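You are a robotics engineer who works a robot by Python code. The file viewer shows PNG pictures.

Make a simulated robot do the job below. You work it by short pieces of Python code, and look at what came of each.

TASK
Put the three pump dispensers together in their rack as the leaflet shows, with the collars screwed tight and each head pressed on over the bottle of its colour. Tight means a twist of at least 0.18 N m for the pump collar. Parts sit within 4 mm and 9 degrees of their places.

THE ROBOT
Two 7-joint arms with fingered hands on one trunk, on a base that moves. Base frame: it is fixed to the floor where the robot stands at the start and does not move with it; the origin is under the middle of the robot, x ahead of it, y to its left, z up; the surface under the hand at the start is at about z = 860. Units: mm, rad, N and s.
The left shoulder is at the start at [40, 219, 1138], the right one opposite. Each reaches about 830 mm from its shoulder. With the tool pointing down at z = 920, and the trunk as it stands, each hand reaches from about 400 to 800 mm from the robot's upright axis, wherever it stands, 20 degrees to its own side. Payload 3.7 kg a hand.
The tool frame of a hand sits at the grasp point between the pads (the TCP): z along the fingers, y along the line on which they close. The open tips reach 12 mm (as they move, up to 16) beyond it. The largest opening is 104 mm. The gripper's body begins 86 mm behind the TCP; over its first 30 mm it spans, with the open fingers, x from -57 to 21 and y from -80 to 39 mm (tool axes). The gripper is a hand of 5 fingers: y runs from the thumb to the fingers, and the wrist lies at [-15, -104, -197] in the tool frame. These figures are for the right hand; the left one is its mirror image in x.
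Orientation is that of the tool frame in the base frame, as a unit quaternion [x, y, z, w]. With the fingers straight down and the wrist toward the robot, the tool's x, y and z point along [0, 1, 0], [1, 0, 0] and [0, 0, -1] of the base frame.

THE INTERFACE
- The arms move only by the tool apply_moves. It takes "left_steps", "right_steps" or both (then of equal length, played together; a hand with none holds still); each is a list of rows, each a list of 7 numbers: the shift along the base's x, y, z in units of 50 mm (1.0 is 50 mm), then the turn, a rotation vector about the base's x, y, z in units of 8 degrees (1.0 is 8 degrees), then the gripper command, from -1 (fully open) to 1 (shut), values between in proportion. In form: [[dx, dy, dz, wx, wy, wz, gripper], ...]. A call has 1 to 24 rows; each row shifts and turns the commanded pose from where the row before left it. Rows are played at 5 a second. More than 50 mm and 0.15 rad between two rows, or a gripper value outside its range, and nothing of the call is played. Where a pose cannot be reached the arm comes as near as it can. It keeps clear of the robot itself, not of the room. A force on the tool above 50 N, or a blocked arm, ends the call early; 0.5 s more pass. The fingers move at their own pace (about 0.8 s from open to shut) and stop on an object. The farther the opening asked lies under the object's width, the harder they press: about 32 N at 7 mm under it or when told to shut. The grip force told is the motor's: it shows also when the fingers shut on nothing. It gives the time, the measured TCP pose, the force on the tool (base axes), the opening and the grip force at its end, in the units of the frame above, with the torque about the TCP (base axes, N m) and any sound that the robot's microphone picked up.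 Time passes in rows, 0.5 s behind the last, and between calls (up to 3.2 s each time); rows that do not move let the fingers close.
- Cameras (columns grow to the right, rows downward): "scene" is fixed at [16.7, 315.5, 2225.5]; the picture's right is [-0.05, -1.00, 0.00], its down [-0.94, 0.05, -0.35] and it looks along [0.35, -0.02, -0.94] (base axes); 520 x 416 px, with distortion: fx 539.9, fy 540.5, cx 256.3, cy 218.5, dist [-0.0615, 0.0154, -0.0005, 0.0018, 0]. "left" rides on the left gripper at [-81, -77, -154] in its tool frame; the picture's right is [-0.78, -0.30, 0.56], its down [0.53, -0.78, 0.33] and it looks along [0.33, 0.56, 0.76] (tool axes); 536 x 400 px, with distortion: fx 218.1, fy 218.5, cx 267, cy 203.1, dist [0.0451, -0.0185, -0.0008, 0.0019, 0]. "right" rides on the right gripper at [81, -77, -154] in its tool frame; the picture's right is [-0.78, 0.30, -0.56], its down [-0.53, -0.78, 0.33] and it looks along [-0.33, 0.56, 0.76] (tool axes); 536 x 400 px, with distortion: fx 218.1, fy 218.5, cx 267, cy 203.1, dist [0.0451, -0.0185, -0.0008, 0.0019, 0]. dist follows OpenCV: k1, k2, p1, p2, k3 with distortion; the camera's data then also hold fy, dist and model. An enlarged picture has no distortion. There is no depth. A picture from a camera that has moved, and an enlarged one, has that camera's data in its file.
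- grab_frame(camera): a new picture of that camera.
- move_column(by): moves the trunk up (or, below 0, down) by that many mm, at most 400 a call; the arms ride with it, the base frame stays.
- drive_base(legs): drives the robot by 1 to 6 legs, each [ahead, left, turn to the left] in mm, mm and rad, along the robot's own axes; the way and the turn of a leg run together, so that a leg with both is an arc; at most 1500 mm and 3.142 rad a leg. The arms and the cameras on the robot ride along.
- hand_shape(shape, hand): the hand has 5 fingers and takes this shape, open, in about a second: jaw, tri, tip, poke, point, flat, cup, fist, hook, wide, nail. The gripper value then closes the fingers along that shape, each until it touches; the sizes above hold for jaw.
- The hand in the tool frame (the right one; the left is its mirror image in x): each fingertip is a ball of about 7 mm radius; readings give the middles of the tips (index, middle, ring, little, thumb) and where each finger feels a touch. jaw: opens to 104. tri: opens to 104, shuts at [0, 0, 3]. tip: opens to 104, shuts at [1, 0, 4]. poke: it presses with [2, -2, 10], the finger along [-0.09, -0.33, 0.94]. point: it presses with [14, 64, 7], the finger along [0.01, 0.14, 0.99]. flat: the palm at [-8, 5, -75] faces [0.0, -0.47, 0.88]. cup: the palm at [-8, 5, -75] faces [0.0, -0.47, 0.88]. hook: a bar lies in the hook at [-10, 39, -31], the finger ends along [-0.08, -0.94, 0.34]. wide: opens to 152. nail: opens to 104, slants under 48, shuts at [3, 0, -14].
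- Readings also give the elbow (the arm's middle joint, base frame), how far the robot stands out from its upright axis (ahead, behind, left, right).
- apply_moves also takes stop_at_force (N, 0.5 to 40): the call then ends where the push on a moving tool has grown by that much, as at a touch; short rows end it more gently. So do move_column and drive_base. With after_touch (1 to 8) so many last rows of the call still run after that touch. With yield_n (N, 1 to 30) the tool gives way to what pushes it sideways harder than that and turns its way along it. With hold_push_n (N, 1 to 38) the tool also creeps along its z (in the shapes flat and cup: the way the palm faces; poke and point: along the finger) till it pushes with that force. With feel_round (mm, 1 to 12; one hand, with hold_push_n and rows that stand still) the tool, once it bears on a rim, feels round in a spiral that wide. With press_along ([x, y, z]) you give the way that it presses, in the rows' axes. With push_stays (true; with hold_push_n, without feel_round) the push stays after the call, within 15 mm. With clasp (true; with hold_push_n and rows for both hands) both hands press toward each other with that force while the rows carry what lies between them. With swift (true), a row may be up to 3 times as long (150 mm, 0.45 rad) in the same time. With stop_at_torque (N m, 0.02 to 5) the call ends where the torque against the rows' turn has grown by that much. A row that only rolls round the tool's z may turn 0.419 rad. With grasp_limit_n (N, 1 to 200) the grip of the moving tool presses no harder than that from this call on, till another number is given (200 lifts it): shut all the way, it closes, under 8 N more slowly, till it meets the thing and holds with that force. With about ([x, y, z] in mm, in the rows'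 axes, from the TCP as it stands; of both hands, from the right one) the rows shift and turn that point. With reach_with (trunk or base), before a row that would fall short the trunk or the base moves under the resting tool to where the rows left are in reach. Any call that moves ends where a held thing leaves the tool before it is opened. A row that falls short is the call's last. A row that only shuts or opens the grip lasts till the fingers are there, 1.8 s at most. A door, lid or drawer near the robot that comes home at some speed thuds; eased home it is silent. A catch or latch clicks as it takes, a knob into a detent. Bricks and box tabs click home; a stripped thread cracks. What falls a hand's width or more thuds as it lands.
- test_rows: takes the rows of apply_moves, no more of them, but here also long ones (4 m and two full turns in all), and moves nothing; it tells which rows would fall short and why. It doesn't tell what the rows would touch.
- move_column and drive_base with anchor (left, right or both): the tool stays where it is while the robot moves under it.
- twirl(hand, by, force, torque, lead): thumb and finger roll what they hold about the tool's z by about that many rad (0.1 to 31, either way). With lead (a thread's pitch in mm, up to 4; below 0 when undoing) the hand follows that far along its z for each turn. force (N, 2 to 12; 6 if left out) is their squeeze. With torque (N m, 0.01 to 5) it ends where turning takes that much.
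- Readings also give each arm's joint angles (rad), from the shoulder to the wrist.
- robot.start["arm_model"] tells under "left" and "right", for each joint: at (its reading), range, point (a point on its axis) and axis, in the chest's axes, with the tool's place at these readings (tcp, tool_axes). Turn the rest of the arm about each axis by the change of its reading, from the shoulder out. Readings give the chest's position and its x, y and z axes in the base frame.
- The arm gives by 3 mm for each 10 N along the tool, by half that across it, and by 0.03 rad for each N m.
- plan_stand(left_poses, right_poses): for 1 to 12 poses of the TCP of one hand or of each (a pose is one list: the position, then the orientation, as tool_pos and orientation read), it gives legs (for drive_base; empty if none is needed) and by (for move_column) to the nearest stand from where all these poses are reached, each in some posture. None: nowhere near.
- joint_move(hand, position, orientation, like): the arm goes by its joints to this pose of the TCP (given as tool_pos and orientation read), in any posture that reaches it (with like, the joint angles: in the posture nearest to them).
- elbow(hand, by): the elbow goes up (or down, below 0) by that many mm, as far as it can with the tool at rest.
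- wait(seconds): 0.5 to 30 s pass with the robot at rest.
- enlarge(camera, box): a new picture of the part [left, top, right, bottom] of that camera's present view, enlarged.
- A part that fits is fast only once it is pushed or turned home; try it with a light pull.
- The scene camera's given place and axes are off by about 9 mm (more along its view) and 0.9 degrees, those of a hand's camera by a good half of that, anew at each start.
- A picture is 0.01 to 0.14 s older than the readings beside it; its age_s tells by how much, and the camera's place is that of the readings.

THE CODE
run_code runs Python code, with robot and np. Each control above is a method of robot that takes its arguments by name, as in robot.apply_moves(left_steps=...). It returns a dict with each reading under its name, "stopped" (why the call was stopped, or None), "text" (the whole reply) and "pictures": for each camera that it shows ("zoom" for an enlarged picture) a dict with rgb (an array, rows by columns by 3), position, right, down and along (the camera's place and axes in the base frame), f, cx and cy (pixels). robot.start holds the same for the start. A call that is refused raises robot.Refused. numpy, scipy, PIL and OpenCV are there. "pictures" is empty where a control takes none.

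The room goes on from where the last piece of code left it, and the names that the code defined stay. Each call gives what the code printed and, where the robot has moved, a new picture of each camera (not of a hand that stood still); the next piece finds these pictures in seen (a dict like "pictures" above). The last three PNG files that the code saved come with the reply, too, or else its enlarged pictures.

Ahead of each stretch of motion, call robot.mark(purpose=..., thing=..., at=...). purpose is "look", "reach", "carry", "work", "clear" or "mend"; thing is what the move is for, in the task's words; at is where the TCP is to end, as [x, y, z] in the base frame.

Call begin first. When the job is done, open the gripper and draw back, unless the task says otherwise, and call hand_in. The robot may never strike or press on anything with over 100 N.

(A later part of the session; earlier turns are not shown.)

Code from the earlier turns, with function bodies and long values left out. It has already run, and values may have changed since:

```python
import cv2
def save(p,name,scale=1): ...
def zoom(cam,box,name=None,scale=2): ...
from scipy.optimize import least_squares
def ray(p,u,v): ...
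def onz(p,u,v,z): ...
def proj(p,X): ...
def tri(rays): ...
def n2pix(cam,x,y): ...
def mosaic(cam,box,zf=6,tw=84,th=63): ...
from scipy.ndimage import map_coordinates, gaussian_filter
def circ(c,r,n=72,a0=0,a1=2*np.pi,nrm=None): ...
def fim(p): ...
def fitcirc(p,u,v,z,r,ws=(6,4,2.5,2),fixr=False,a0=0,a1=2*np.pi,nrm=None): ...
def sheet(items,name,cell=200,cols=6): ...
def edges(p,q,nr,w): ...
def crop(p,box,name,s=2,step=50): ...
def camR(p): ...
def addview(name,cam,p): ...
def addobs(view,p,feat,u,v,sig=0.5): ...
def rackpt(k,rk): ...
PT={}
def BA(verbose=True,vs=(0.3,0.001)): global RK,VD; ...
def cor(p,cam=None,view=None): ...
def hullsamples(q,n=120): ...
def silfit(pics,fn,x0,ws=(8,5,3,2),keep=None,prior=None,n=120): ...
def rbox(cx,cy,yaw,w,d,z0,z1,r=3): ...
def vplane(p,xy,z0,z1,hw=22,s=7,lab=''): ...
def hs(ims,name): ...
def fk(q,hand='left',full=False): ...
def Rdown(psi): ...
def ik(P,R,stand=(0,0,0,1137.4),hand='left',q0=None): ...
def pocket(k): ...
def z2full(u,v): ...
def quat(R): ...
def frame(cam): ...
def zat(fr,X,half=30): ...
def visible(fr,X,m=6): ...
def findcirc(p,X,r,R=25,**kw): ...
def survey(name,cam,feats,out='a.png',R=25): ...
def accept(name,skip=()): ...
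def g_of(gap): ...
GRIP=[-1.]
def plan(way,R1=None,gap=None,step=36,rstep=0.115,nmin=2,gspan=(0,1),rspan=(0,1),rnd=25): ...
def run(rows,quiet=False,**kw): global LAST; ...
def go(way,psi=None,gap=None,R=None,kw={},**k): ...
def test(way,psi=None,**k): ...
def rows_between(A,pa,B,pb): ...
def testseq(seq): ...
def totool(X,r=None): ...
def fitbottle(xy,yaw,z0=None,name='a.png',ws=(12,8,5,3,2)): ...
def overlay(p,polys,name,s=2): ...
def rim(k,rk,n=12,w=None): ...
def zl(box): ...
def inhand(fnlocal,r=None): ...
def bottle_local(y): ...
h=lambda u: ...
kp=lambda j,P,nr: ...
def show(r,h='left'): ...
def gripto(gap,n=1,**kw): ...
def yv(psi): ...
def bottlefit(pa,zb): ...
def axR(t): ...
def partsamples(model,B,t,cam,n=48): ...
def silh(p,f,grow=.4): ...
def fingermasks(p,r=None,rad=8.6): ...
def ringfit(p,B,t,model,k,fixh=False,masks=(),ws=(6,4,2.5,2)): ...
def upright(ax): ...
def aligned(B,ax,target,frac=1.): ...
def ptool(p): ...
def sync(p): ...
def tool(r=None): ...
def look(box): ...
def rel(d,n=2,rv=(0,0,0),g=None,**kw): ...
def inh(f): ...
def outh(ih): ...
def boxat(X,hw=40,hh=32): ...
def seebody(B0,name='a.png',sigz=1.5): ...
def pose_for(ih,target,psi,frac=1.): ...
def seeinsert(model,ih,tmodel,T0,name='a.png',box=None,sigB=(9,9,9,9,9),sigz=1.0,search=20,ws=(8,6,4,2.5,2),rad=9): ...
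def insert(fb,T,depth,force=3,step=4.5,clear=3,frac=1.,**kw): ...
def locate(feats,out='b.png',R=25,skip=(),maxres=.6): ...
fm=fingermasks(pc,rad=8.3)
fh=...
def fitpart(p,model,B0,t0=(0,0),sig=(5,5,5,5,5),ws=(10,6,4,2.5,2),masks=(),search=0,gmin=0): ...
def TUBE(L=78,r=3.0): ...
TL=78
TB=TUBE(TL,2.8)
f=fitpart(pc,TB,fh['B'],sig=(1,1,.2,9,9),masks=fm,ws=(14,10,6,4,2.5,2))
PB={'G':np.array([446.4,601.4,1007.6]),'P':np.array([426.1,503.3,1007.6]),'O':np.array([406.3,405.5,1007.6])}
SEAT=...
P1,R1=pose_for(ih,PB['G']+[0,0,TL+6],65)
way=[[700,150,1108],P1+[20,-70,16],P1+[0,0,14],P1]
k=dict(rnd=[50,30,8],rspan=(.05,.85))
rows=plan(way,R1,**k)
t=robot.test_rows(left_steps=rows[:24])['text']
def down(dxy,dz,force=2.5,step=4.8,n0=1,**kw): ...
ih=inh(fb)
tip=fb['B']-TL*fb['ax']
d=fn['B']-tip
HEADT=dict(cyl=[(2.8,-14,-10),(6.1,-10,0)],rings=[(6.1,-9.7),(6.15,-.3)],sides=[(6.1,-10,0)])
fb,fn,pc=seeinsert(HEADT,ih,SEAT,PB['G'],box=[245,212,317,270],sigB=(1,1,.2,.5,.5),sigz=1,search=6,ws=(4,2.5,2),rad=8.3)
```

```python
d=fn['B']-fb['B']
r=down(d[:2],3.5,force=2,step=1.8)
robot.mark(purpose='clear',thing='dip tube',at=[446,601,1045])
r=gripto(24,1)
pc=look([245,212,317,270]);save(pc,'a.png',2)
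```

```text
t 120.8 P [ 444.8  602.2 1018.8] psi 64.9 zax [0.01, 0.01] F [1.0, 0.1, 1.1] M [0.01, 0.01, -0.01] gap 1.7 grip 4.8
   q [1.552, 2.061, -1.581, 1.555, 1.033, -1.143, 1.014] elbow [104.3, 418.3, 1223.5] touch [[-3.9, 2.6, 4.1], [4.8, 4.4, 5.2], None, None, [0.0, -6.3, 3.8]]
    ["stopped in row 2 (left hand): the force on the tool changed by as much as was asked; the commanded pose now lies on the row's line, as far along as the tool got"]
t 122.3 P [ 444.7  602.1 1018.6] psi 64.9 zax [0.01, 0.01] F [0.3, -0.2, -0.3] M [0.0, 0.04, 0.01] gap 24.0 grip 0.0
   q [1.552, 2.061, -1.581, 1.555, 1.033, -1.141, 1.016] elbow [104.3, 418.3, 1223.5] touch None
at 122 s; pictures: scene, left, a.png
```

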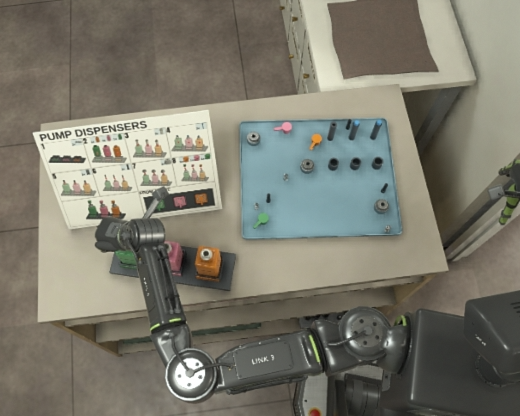

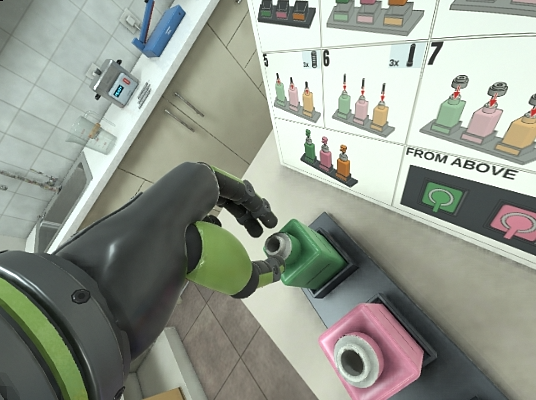

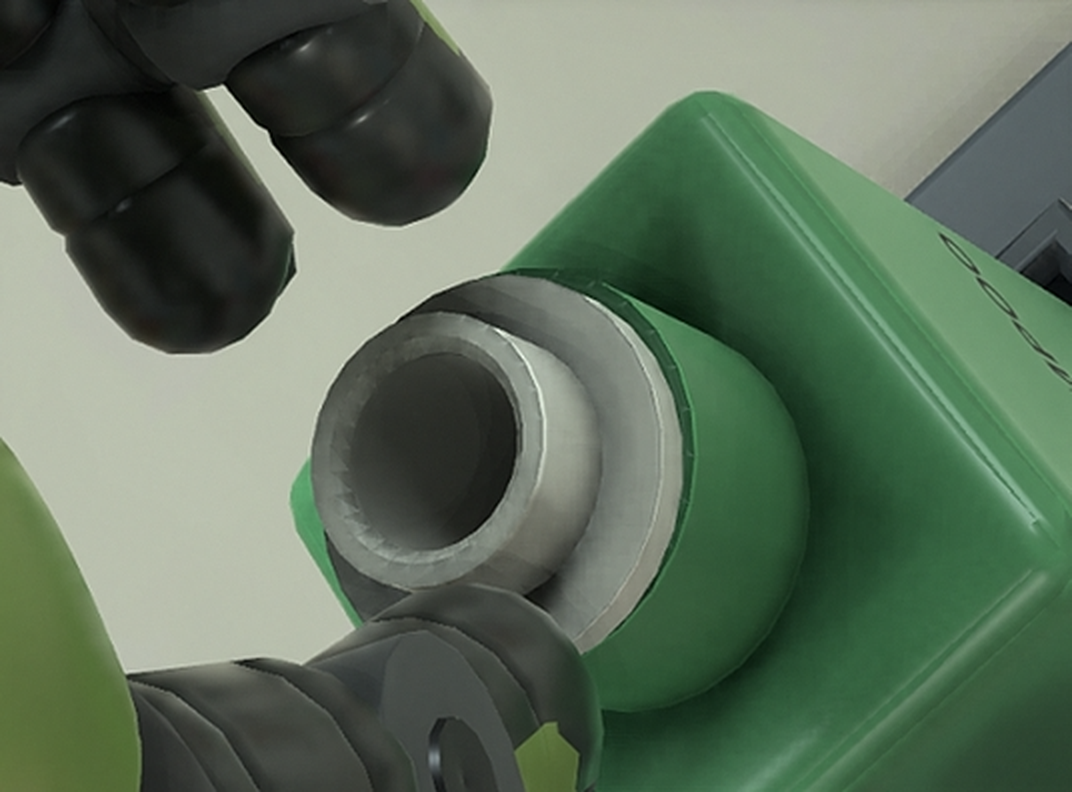

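```python
robot.mark(purpose='reach',thing='dip tube',at=[775,-9,952])
P,R=tool();c=np.r_[PT['t2'][:2],0]+.5*yv(8)
r=go([P+[0,0,28],[580,260,1045],c+[-60,50,1015],c+[0,0,995],c+[0,0,968]],8,gap=26,rnd=[12,80,40,14],rspan=(.06,.85))
vn=locate(['t2','t3','p3','c2'])
```

```text
t 127.3 P [774.9  -9.1 969.2] psi 8.0 zax [-0.004, -0.005] F [-0.5, 0.3, -0.7] M [-0.02, -0.03, 0.0] gap 25.3 grip 0.0
   q [1.398, 0.623, -1.464, 1.227, 0.866, -1.199, 1.119] elbow [457.5, 197.1, 1185.0] touch None
t2 d [ 1.63 -0.68] r 6.21 e 0.17
t3 d [ 1.72 -0.73] r 6.12 e 0.30
p3 d [ 0.98 -0.46] r 4.77 e 0.30
c2 d [ 1.39 -0.69] r 5.63 e 0.10
left23 skipped [] view shift [-0.14  1.44 -0.21] [0.01 0.   0.05] tool [774.86  -9.2  969.72]
at 127 s; pictures: scene, left, b.png
```

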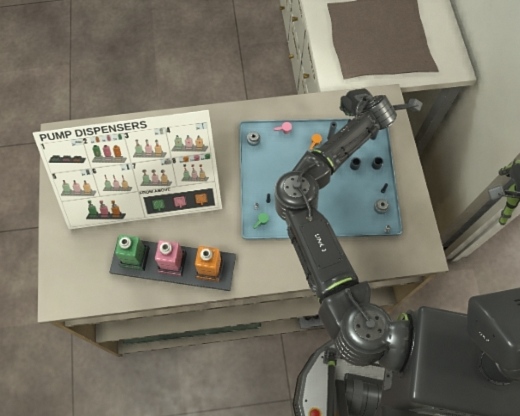

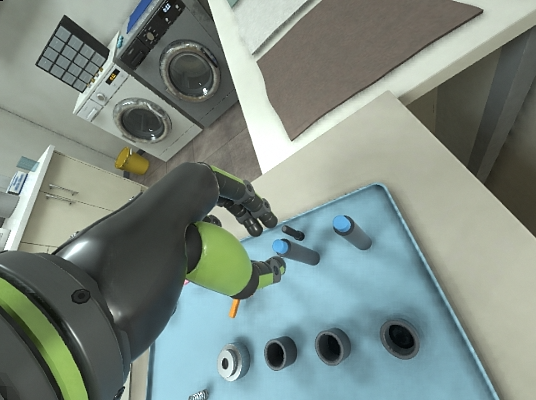

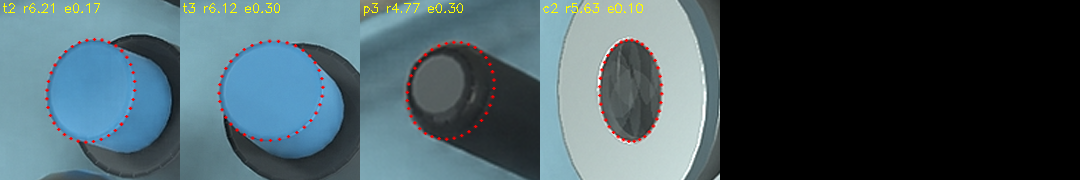

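```python
def picktube(k,psi):
    r=go(PT[k]+.3*yv(psi)+[0,0,.7],psi,step=9)
    r=gripto(0,1,grasp_limit_n=6)
    ok=r['left_touch'] is not None and sum(t is not None for t in r['left_touch'])==3 and r['left_finger_gap']<6
    if not ok: save(look([236,208,316,272]),'a.png',2);return None
    robot.mark(purpose='carry',thing='dip tube',at=[*PB[dict(t2='P',t3='O')[k]][:2].round().tolist(),1020])
    P,R=tool();r=go(P+[0,0,98],step=18)
    pc=look([250,212,335,280]);P,R=tool();fm=fingermasks(pc,rad=8.3)
    fh=fitpart(pc,HEADT,P+R@np.array([.5,.2,0.]),sig=(3,3,.5,.5,.5),masks=fm,search=12,ws=(6,4,2.5))
    f=fitpart(pc,TB,fh['B'],sig=(1,1,.2,9,9),masks=fm,ws=(20,14,10,6,4,2.5,2));print(f['t'],'%.2f'%f['res'],totool(f['B']),totool(f['B']-TL*f['ax']))
    overlay(pc,[f['q']],'a.png',1);return inh(f)
ih=picktube('t2',8)
```

```text
t 128.8 P [774.8  -9.5 950.7] psi 8.0 zax [-0.001, -0.004] F [-1.0, 0.0, -0.1] M [-0.02, 0.0, 0.01] gap 25.3 grip 0.1
   q [1.365, 0.616, -1.468, 1.208, 0.843, -1.166, 1.131] elbow [455.0, 195.2, 1178.1] touch None
t 130.1 P [775.2  -9.  950.9] psi 8.2 zax [-0.001, -0.004] F [1.0, 0.9, -0.3] M [-0.02, -0.02, -0.01] gap 6.4 grip 4.7
   q [1.365, 0.616, -1.468, 1.208, 0.843, -1.166, 1.131] elbow [455.0, 195.2, 1178.1] touch [[-4.4, 3.7, 3.9], [5.5, 4.8, 8.1], None, None, [1.2, -5.8, 2.4]]
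at 130 s; pictures: scene, left, a.png
```

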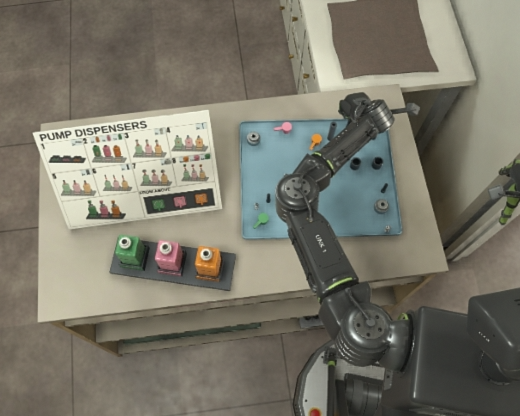

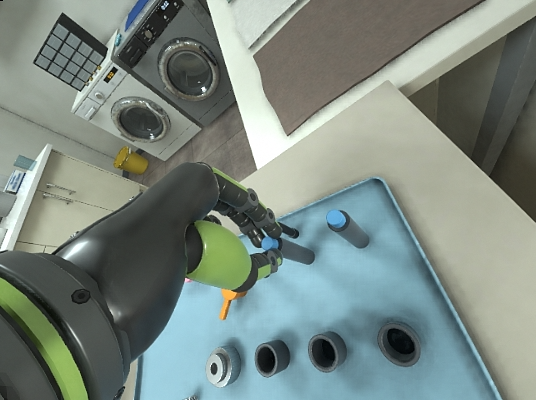

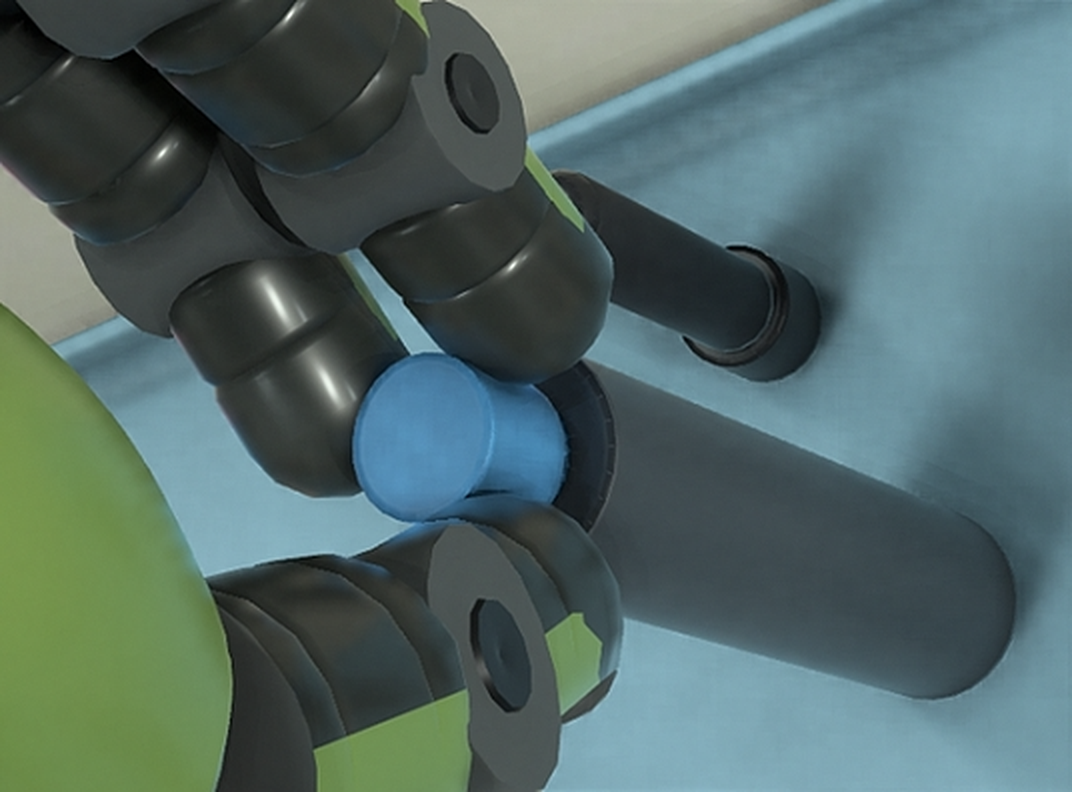

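```python
def pulltube(k):
    robot.mark(purpose='carry',thing='dip tube',at=[*PB[k][:2].round().tolist(),1020])
    P,R=tool();r=run([[0,0,0,0,0,0,1],[0,0,2/50,0,0,0,1]]+plan([P+[0,0,96]],step=18))
    pc=look([250,212,335,280]);P,R=tool();fm=fingermasks(pc,rad=8.3)
    fh=fitpart(pc,HEADT,P+R@np.array([.5,.2,0.]),sig=(3,3,.5,.5,.5),masks=fm,search=12,ws=(6,4,2.5))
    f=fitpart(pc,TB,fh['B'],sig=(1,1,.2,9,9),masks=fm,ws=(20,14,10,6,4,2.5,2));print(f['t'],'%.2f'%f['res'],totool(f['B']),totool(f['B']-TL*f['ax']))
    overlay(pc,[f['q']],'a.png',2);return inh(f)
ih=pulltube('P')
```

```text
t 132.6 P [ 774.7   -8.5 1050.9] psi 8.0 zax [-0.001, -0.004] F [-0.2, 0.4, 0.0] M [-0.01, -0.03, -0.03] gap 4.8 grip 3.9
   q [1.52, 0.634, -1.41, 1.251, 0.941, -1.335, 1.045] elbow [462.8, 202.4, 1222.8] touch [[-4.6, 4.3, 4.4], [4.4, 6.1, 2.4], None, None, [-1.1, -5.2, 3.0]]
[0.73 0.65] 0.45 [ 0.61  1.48 -0.04] [ 2.08  1.   77.94]
at 133 s; pictures: scene, left, a.png
```

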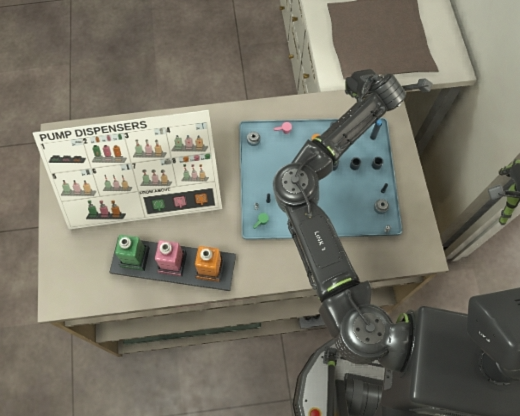

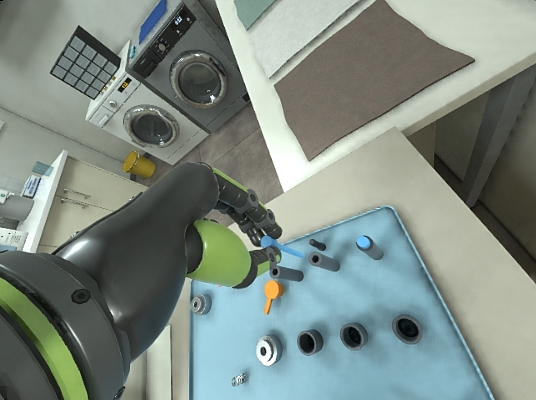

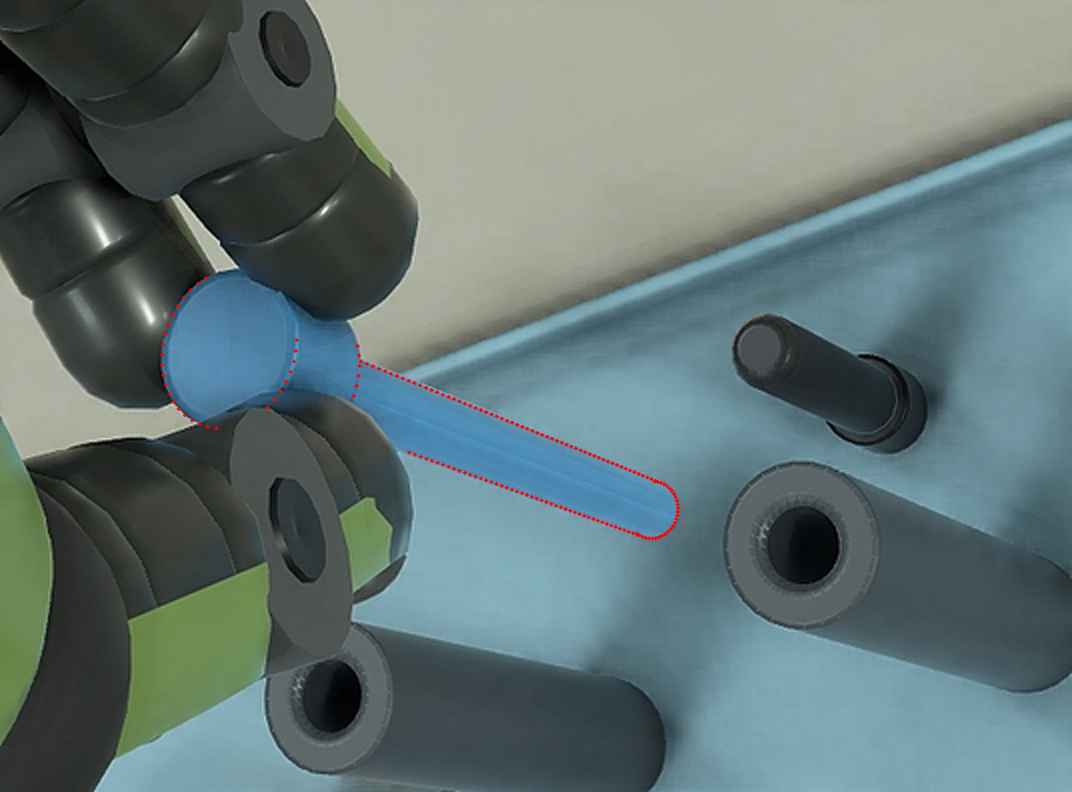

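```python
def tubeover(k,ih,psi):
    P,R=tool();P1,R1=pose_for(ih,PB[k]+[0,0,TL+6],psi)
    a=P+(P1-P)*.25;a[2]=1108;b=P1+(P-P1)/np.linalg.norm(P-P1)*70;b[2]=P1[2]+16
    rows=plan([a,b,P1+[0,0,14],P1],R1,rnd=[50,30,8],rspan=(.05,.85));t=robot.test_rows(left_steps=rows[:24])['text']
    if not t.startswith('every'):print(t);return
    r=run(rows)
    fb,fn,pc=seeinsert(TB,ih,SEAT,PB[k],box=[250,212,335,280],sigB=(1,1,.2,9,9),sigz=.3,search=6,ws=(14,10,6,4,2.5,2),rad=8.3,name='b.png')
    ih=inh(fb);tip=fb['B']-TL*fb['ax'];d=fn['B']-tip;print('tip offset',d)
    if np.linalg.norm(d[:2])>3.5 or np.linalg.norm(fb['t'])>1.5 or fn['res']>.5 or fb['res']>.6:print('not fed');return fb,fn
    r=down(d[:2],fb['B'][2]-13-fn['B'][2],n0=2)
    fb,fn,pc=seeinsert(HEADT,ih,SEAT,PB[k],box=[245,212,317,270],sigB=(1,1,.2,.5,.5),sigz=1,search=6,ws=(4,2.5,2),rad=8.3)
    return fb,fn
fb,fn=tubeover('P',ih,65)
```

```text
t 137.1 P [ 425.2  503.9 1089.7] psi 64.7 zax [0.018, 0.006] F [0.0, 0.1, 0.0] M [0.04, 0.0, -0.02] gap 3.5 grip 6.2
   q [1.585, 2.149, -1.332, 1.944, 1.056, -1.524, 1.136] elbow [76.2, 408.8, 1213.8] touch [[-4.8, 4.9, 3.8], [4.9, 5.8, 5.0], None, None, [-0.3, -4.5, 3.2]]
part [ 427.27  505.28 1087.55] tilt [-0.55 -1.24] res 0.55 in tool [ 0.29  1.66 -0.05]
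target [ 427.99  502.04 1007.53] res 0.53 offset [  0.72  -3.24 -80.01]
tip offset [-0.96 -2.49 -2.04]
not fed
at 137 s; pictures: scene, left, b.png
```

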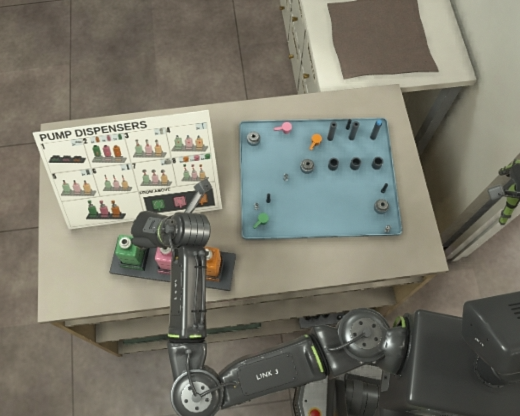

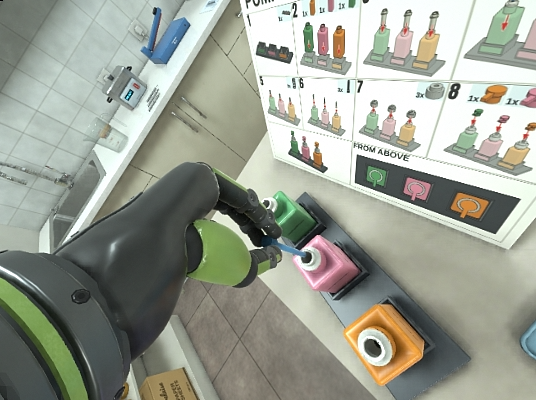

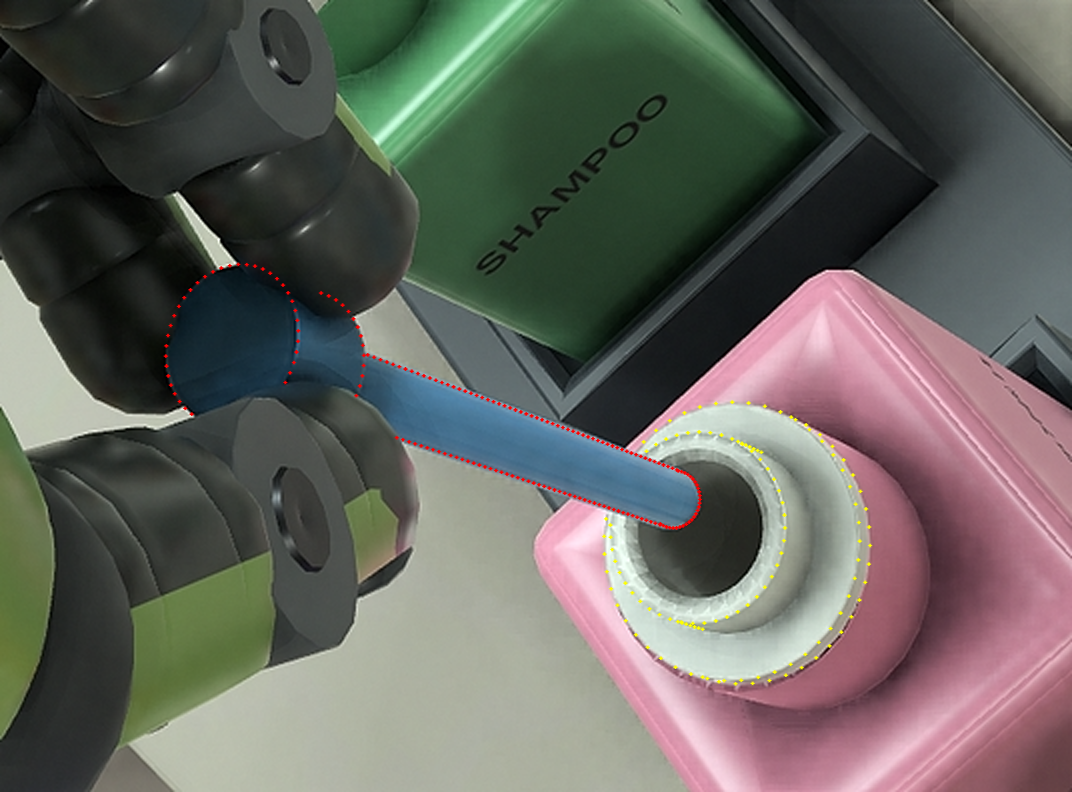

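```python
fb,fn,pc=seeinsert(TB,inh(fb),SEAT,PB['P'],box=[250,212,335,280],sigB=(1,1,.2,9,9),sigz=6,search=4,ws=(6,4,2.5,2),rad=8.3,name='b.png')
tip=fb['B']-TL*fb['ax'];print('tip offset',fn['B']-tip)
p=cor(zl(boxat(PB['O'])));fo=fitpart(p,SEAT,PB['O'],sig=(5,5,6,.05,.05),search=40,ws=(6,4,2.5,2));print(fo['B'],fo['res'])
```

```text
part [ 427.28  505.27 1087.56] tilt [-0.55 -1.23] res 0.55 in tool [ 0.28  1.66 -0.06]
target [ 427.75  502.75 1005.72] res 0.42 offset [  0.47  -2.53 -81.84]
tip offset [-1.21 -1.78 -3.86]
[ 406.65  405.65 1006.86] 0.31193231627645857
at 137 s; pictures: b.png
```

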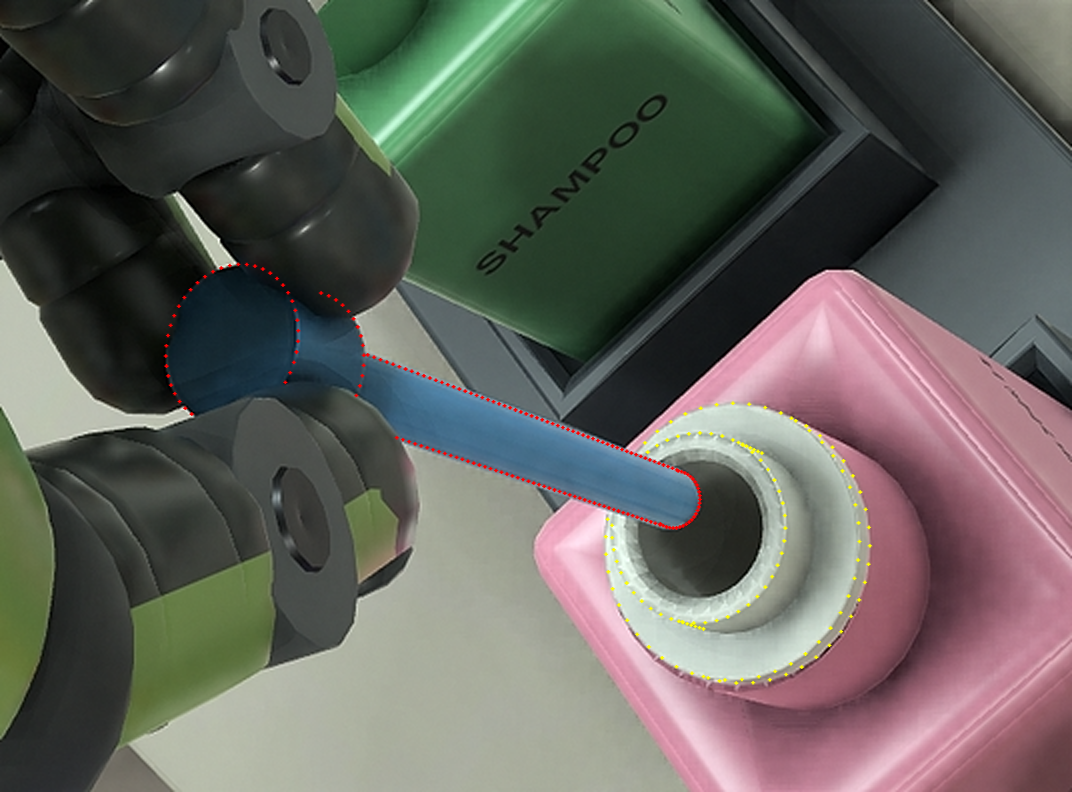

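```python
def feed(k,fb,fn):
    ih=inh(fb);f2=dict(fb);f2['B']=fb['B']-TL*fb['ax']
    r=insert(f2,fn['B'],TL-13,force=2.5,step=4.8,clear=1)
    return seeinsert(HEADT,ih,SEAT,PB[k],box=[245,212,317,270],sigB=(1,1,.2,.5,.5),sigz=2,search=6,ws=(4,2.5,2),rad=8.3)
fb,fn,pc=feed('P',fb,fn)
```

```text
t 140.6 P [ 427.4  499.7 1021.3] psi 64.7 zax [-0.009, 0.014] F [-0.3, 0.4, 0.2] M [-0.03, 0.03, -0.03] gap 2.2 grip 6.1
   q [1.552, 2.157, -1.545, 1.979, 0.956, -1.365, 1.269] elbow [75.7, 408.0, 1218.1] touch [[-5.3, 5.4, 3.5], [4.9, 6.0, 4.2], None, None, [0.9, -4.3, 2.8]]
went in by 62.3
part [ 428.33  502.5  1022.28] tilt [0.19 0.1 ] res 0.33 in tool [ 0.47  2.03 -0.07]
target [ 427.41  503.49 1008.74] res 0.18 offset [ -0.92   0.99 -13.53]
at 141 s; pictures: scene, left, a.png
```

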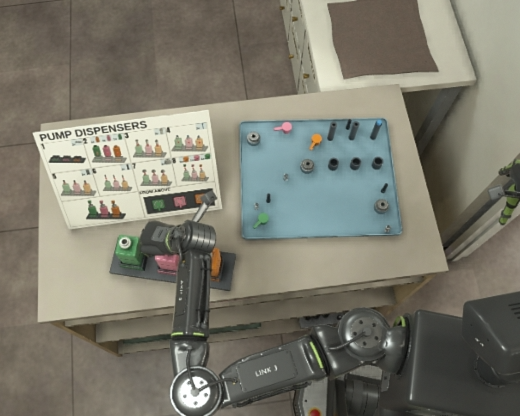

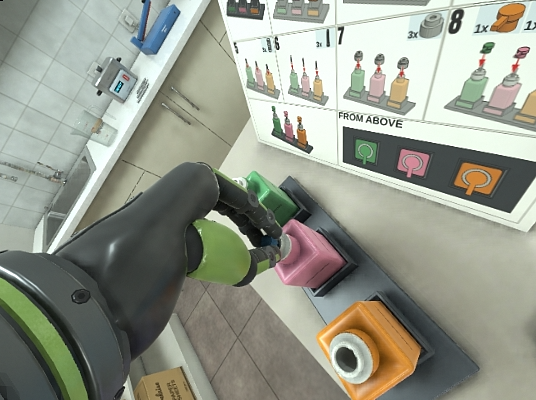

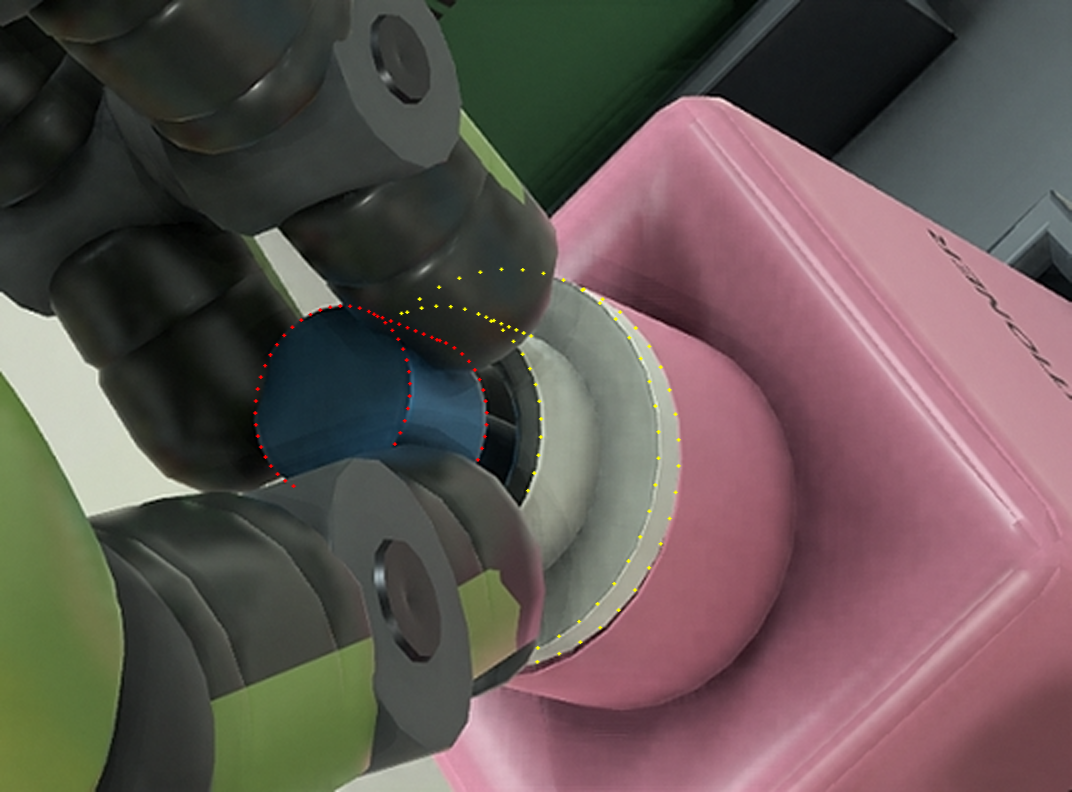

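```python
d=fn['B']-fb['B']
r=down(d[:2]*.8,4,force=2,step=2)
robot.mark(purpose='clear',thing='dip tube',at=[427,503,1045])
r=gripto(24,1)
pc=look([245,212,317,270]);save(pc,'a.png',1)
```

```text
t 141.9 P [ 427.8  501.  1017.8] psi 64.7 zax [-0.009, 0.014] F [0.3, 0.9, 0.8] M [0.05, 0.04, -0.03] gap 2.5 grip 6.8
   q [1.55, 2.159, -1.557, 1.974, 0.951, -1.353, 1.272] elbow [75.7, 408.0, 1218.1] touch [[-4.9, 5.1, 4.1], [5.8, 4.7, 4.9], None, None, [0.3, -3.3, 3.0]]
t 143.2 P [ 426.   500.7 1016.5] psi 64.7 zax [-0.009, 0.014] F [0.4, 0.2, 0.0] M [-0.01, 0.01, -0.02] gap 24.8 grip 0.0
   q [1.55, 2.159, -1.557, 1.979, 0.949, -1.353, 1.276] elbow [75.7, 408.0, 1218.1] touch None
at 143 s; pictures: scene, left, a.png
```

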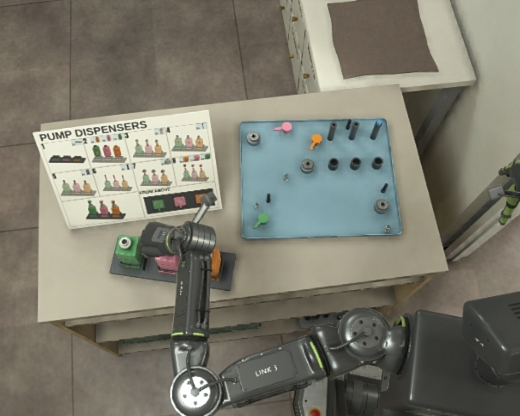

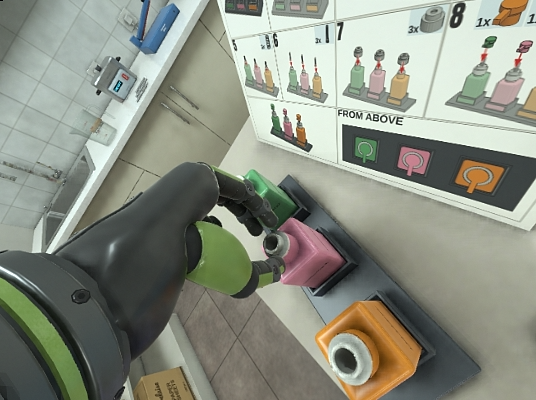

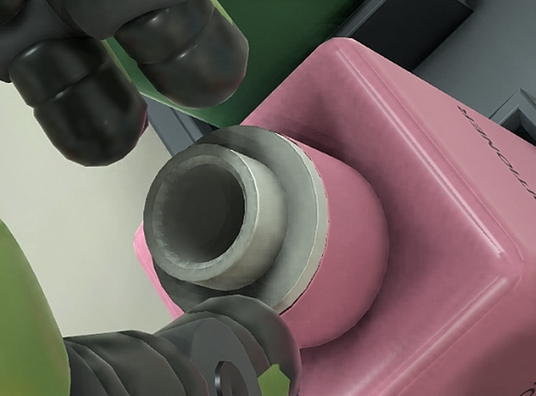

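```python
robot.mark(purpose='reach',thing='dip tube',at=[773,-71,952])
P,R=tool();c=np.r_[PT['t3'][:2],0]+.3*yv(3)
r=go([P+[0,0,28],[580,230,1045],c+[-60,60,1015],c+[0,0,995],c+[0,0,968]],3,gap=26,rnd=[12,80,40,14],rspan=(.06,.85))
vn=locate(['t3','p2','c2','c3'])
zoom('scene',[110,225,194,285],'a.png')
```

```text
t 148.9 P [773.4 -68.1 968.3] psi 3.2 zax [0.001, -0.001] F [1.0, 0.4, 0.6] M [0.03, -0.02, 0.02] gap 25.3 grip 0.0
   q [1.433, 0.497, -1.517, 1.152, 0.894, -1.164, 1.103] elbow [471.5, 162.3, 1187.2] touch None
t3 d [1.16 0.66] r 6.25 e 0.22
c2 d [0.8  1.12] r 5.57 e 0.10
left24 skipped [] view shift [ 0.65  0.59 -0.02] [-0.01  0.03  0.02] tool [774.1  -69.34 968.42]
at 149 s; pictures: scene, left, b.png, a.png
```

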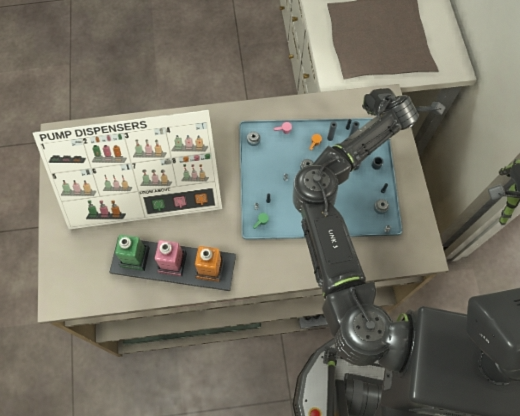

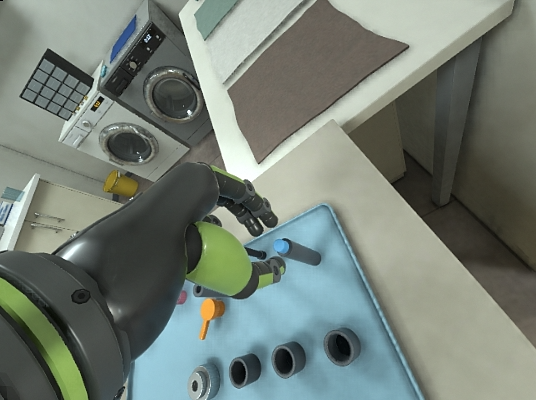

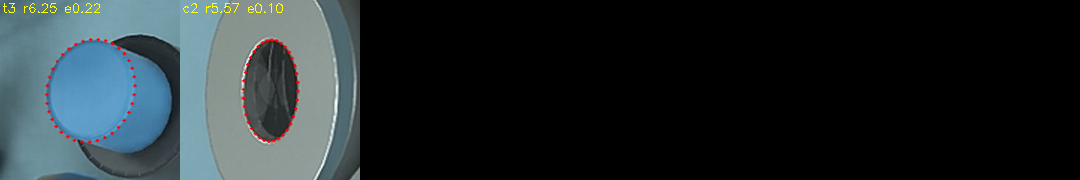

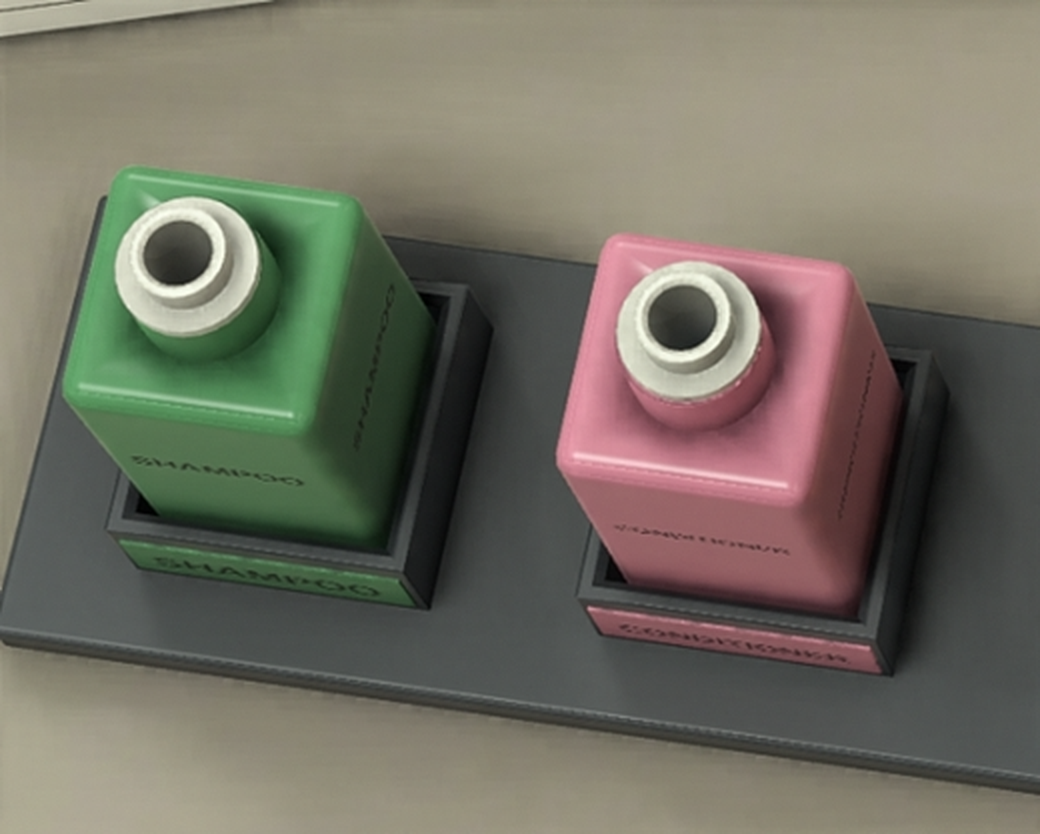

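```python
r=go(PT['t3']+.3*yv(3)+[0,0,1.0],3,step=9)
r=gripto(0,1,grasp_limit_n=6)
if sum(t is not None for t in (r['left_touch'] or []))==3 and r['left_finger_gap']<7.5:
    ih=pulltube('O')
else: save(look([236,208,316,272]),'a.png',2)
```

```text
t 149.8 P [774.5 -72.8 951.1] psi 3.1 zax [0.003, -0.003] F [0.6, 0.6, -0.4] M [0.05, 0.03, -0.02] gap 25.3 grip 0.1
   q [1.403, 0.482, -1.52, 1.131, 0.871, -1.14, 1.115] elbow [466.0, 156.4, 1177.5] touch None
t 151.3 P [774.6 -72.8 951. ] psi 3.1 zax [0.004, -0.001] F [0.8, -0.1, 0.4] M [-0.02, -0.03, 0.03] gap 4.9 grip 4.4
   q [1.403, 0.482, -1.52, 1.129, 0.871, -1.14, 1.114] elbow [466.0, 156.4, 1177.5] touch [[-4.1, 4.0, 3.5], [5.0, 7.4, 6.5], None, None, [0.3, -4.6, 2.5]]
t 153.8 P [ 774.   -72.3 1048.9] psi 3.1 zax [-0.006, -0.003] F [-0.2, 0.1, 0.1] M [0.04, 0.04, -0.02] gap 5.6 grip 6.1
   q [1.531, 0.489, -1.436, 1.152, 0.955, -1.299, 1.019] elbow [472.7, 158.5, 1222.5] touch [[-2.9, 4.5, 3.9], [5.8, 6.4, 2.2], None, None, [1.2, -4.4, 2.4]]
[-0.42  3.34] 0.63 [ 2.22  2.16 -0.1 ] [ 2.   -1.85 77.8 ]
at 154 s; pictures: scene, left, a.png
```

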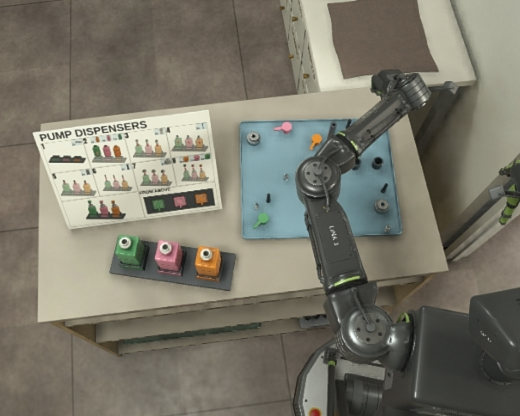

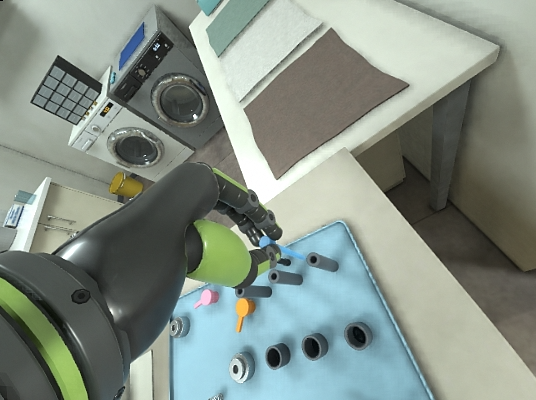

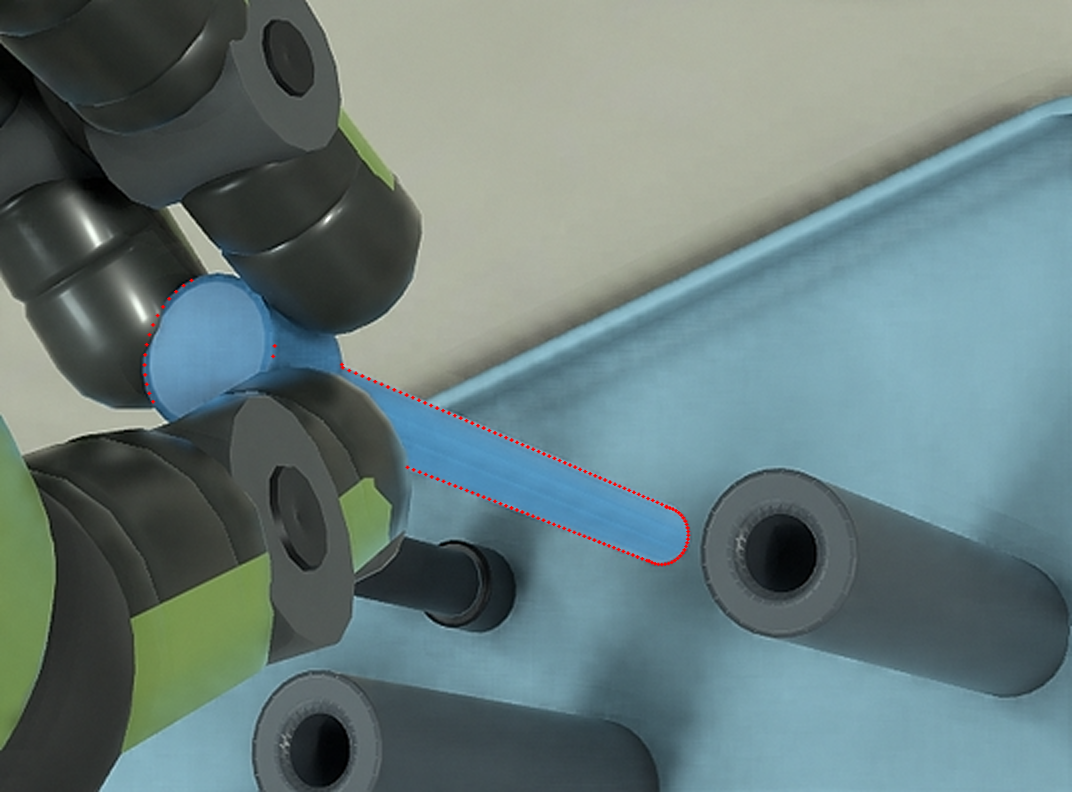

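```python
def tubeover(k,ih,psi):
    P,R=tool();P1,R1=pose_for(ih,PB[k]+[0,0,TL+7],psi)
    a=P+(P1-P)*.25;a[2]=1108;b=P1+(P-P1)/np.linalg.norm(P-P1)*70;b[2]=P1[2]+16
    rows=plan([a,b,P1+[0,0,14],P1],R1,rnd=[50,30,8],rspan=(.05,.85));t=robot.test_rows(left_steps=rows[:24])['text']
    if not t.startswith('every'):print(t);return None,None
    r=run(rows)
    fb,fn,pc=seeinsert(TB,ih,SEAT,PB[k],box=[250,212,335,280],sigB=(1,1,.4,9,9),sigz=3,search=6,ws=(14,10,6,4,2.5,2),rad=8.3,name='b.png')
    print('tip offset',fn['B']-(fb['B']-TL*fb['ax']));return fb,fn
fb,fn=tubeover('O',ih,60)
```

```text
t 158.9 P [ 408.6  402.1 1090.5] psi 60.1 zax [0.026, 0.051] F [0.5, -0.9, -0.5] M [-0.06, 0.0, -0.01] gap 2.4 grip 6.1
   q [1.567, 2.187, -1.309, 2.33, 1.051, -1.648, 1.37] elbow [65.8, 408.6, 1224.5] touch [[-3.4, 4.0, 4.6], [4.6, 6.1, 3.7], None, None, [1.2, -3.9, 2.7]]
part [ 405.68  403.86 1090.65] tilt [ 1.17 -3.27] res 0.45 in tool [ 2.01  1.76 -0.12]
target [ 404.5   404.32 1007.75] res 0.28 offset [ -1.18   0.46 -82.89]
tip offset [-5.63 -1.14 -5.04]
at 159 s; pictures: scene, left, b.png
```

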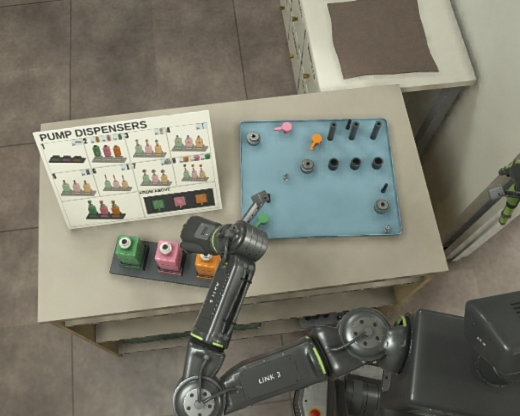

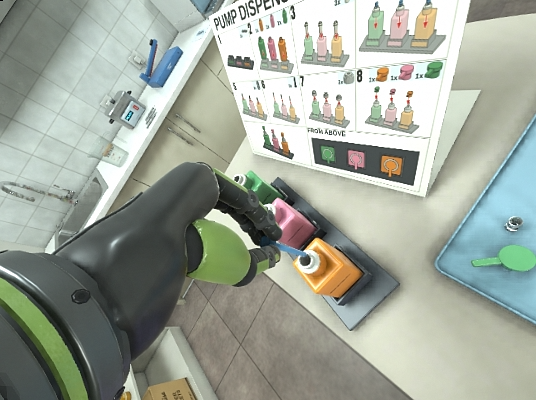

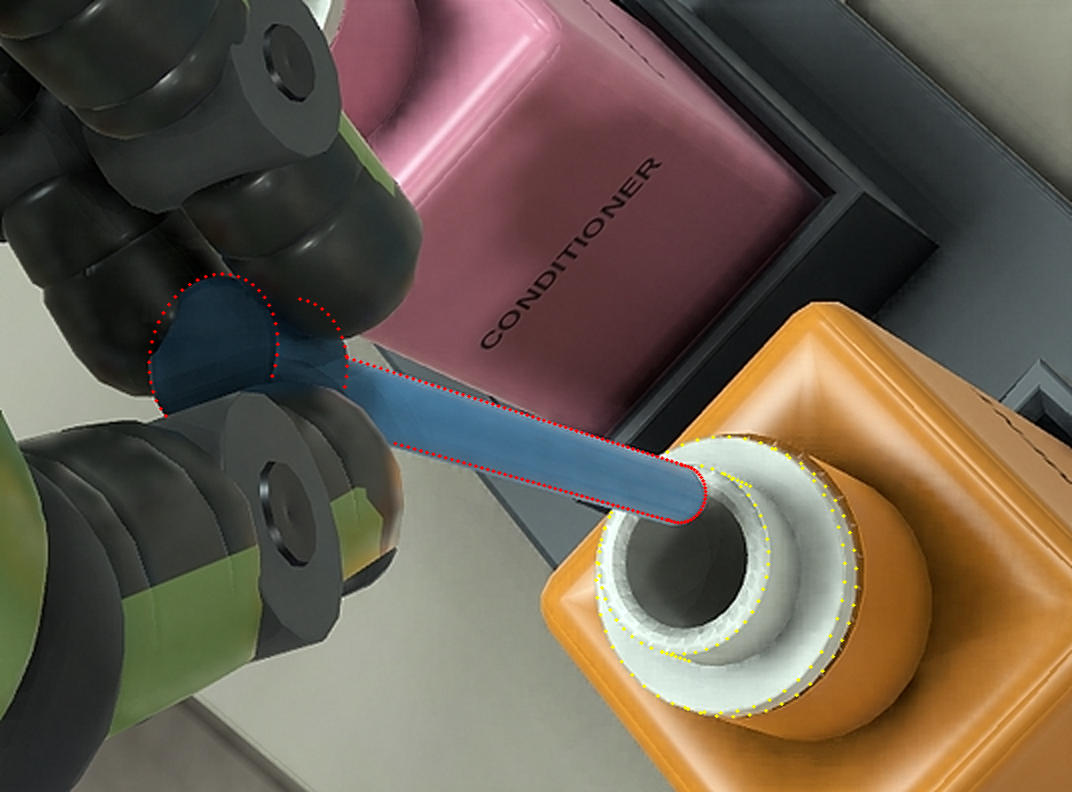

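```python
ih=inh(fb);P1,R1=aligned(fb['B']-TL*fb['ax'],fb['ax'],fn['B']+[0,0,3])
r=go(P1,R=R1,step=6,rstep=.04)
fb,fn,pc=seeinsert(TB,ih,SEAT,PB['O'],box=[250,212,335,280],sigB=(1,1,.4,9,9),sigz=3,search=6,ws=(14,10,6,4,2.5,2),rad=8.3,name='b.png')
print('tip offset',fn['B']-(fb['B']-TL*fb['ax']),inh(fb),ih)
```

```text
t 159.7 P [ 406.2  404.3 1089.4] psi 60.1 zax [-0.031, 0.033] F [0.7, 0.5, 0.1] M [0.02, 0.02, -0.01] gap 4.0 grip 6.3
   q [1.548, 2.157, -1.286, 2.293, 1.091, -1.688, 1.342] elbow [76.7, 410.9, 1229.1] touch [[-4.1, 4.2, 3.6], [5.1, 6.5, 3.3], None, None, [1.2, -4.3, 3.3]]
part [ 406.    405.74 1091.35] tilt [-0.33  1.69] res 0.44 in tool [ 2.03  1.98 -0.21]
target [ 405.96  405.34 1008.36] res 0.38 offset [ -0.05  -0.4  -82.99]
tip offset [ 2.25  0.05 -5.03] (array([ 2.03,  1.98, -0.21]), array([ 0.02,  0.03, -1.  ])) (array([ 2.01,  1.76, -0.12]), array([ 0.04,  0.01, -1.  ]))
at 160 s; pictures: scene, b.png
```

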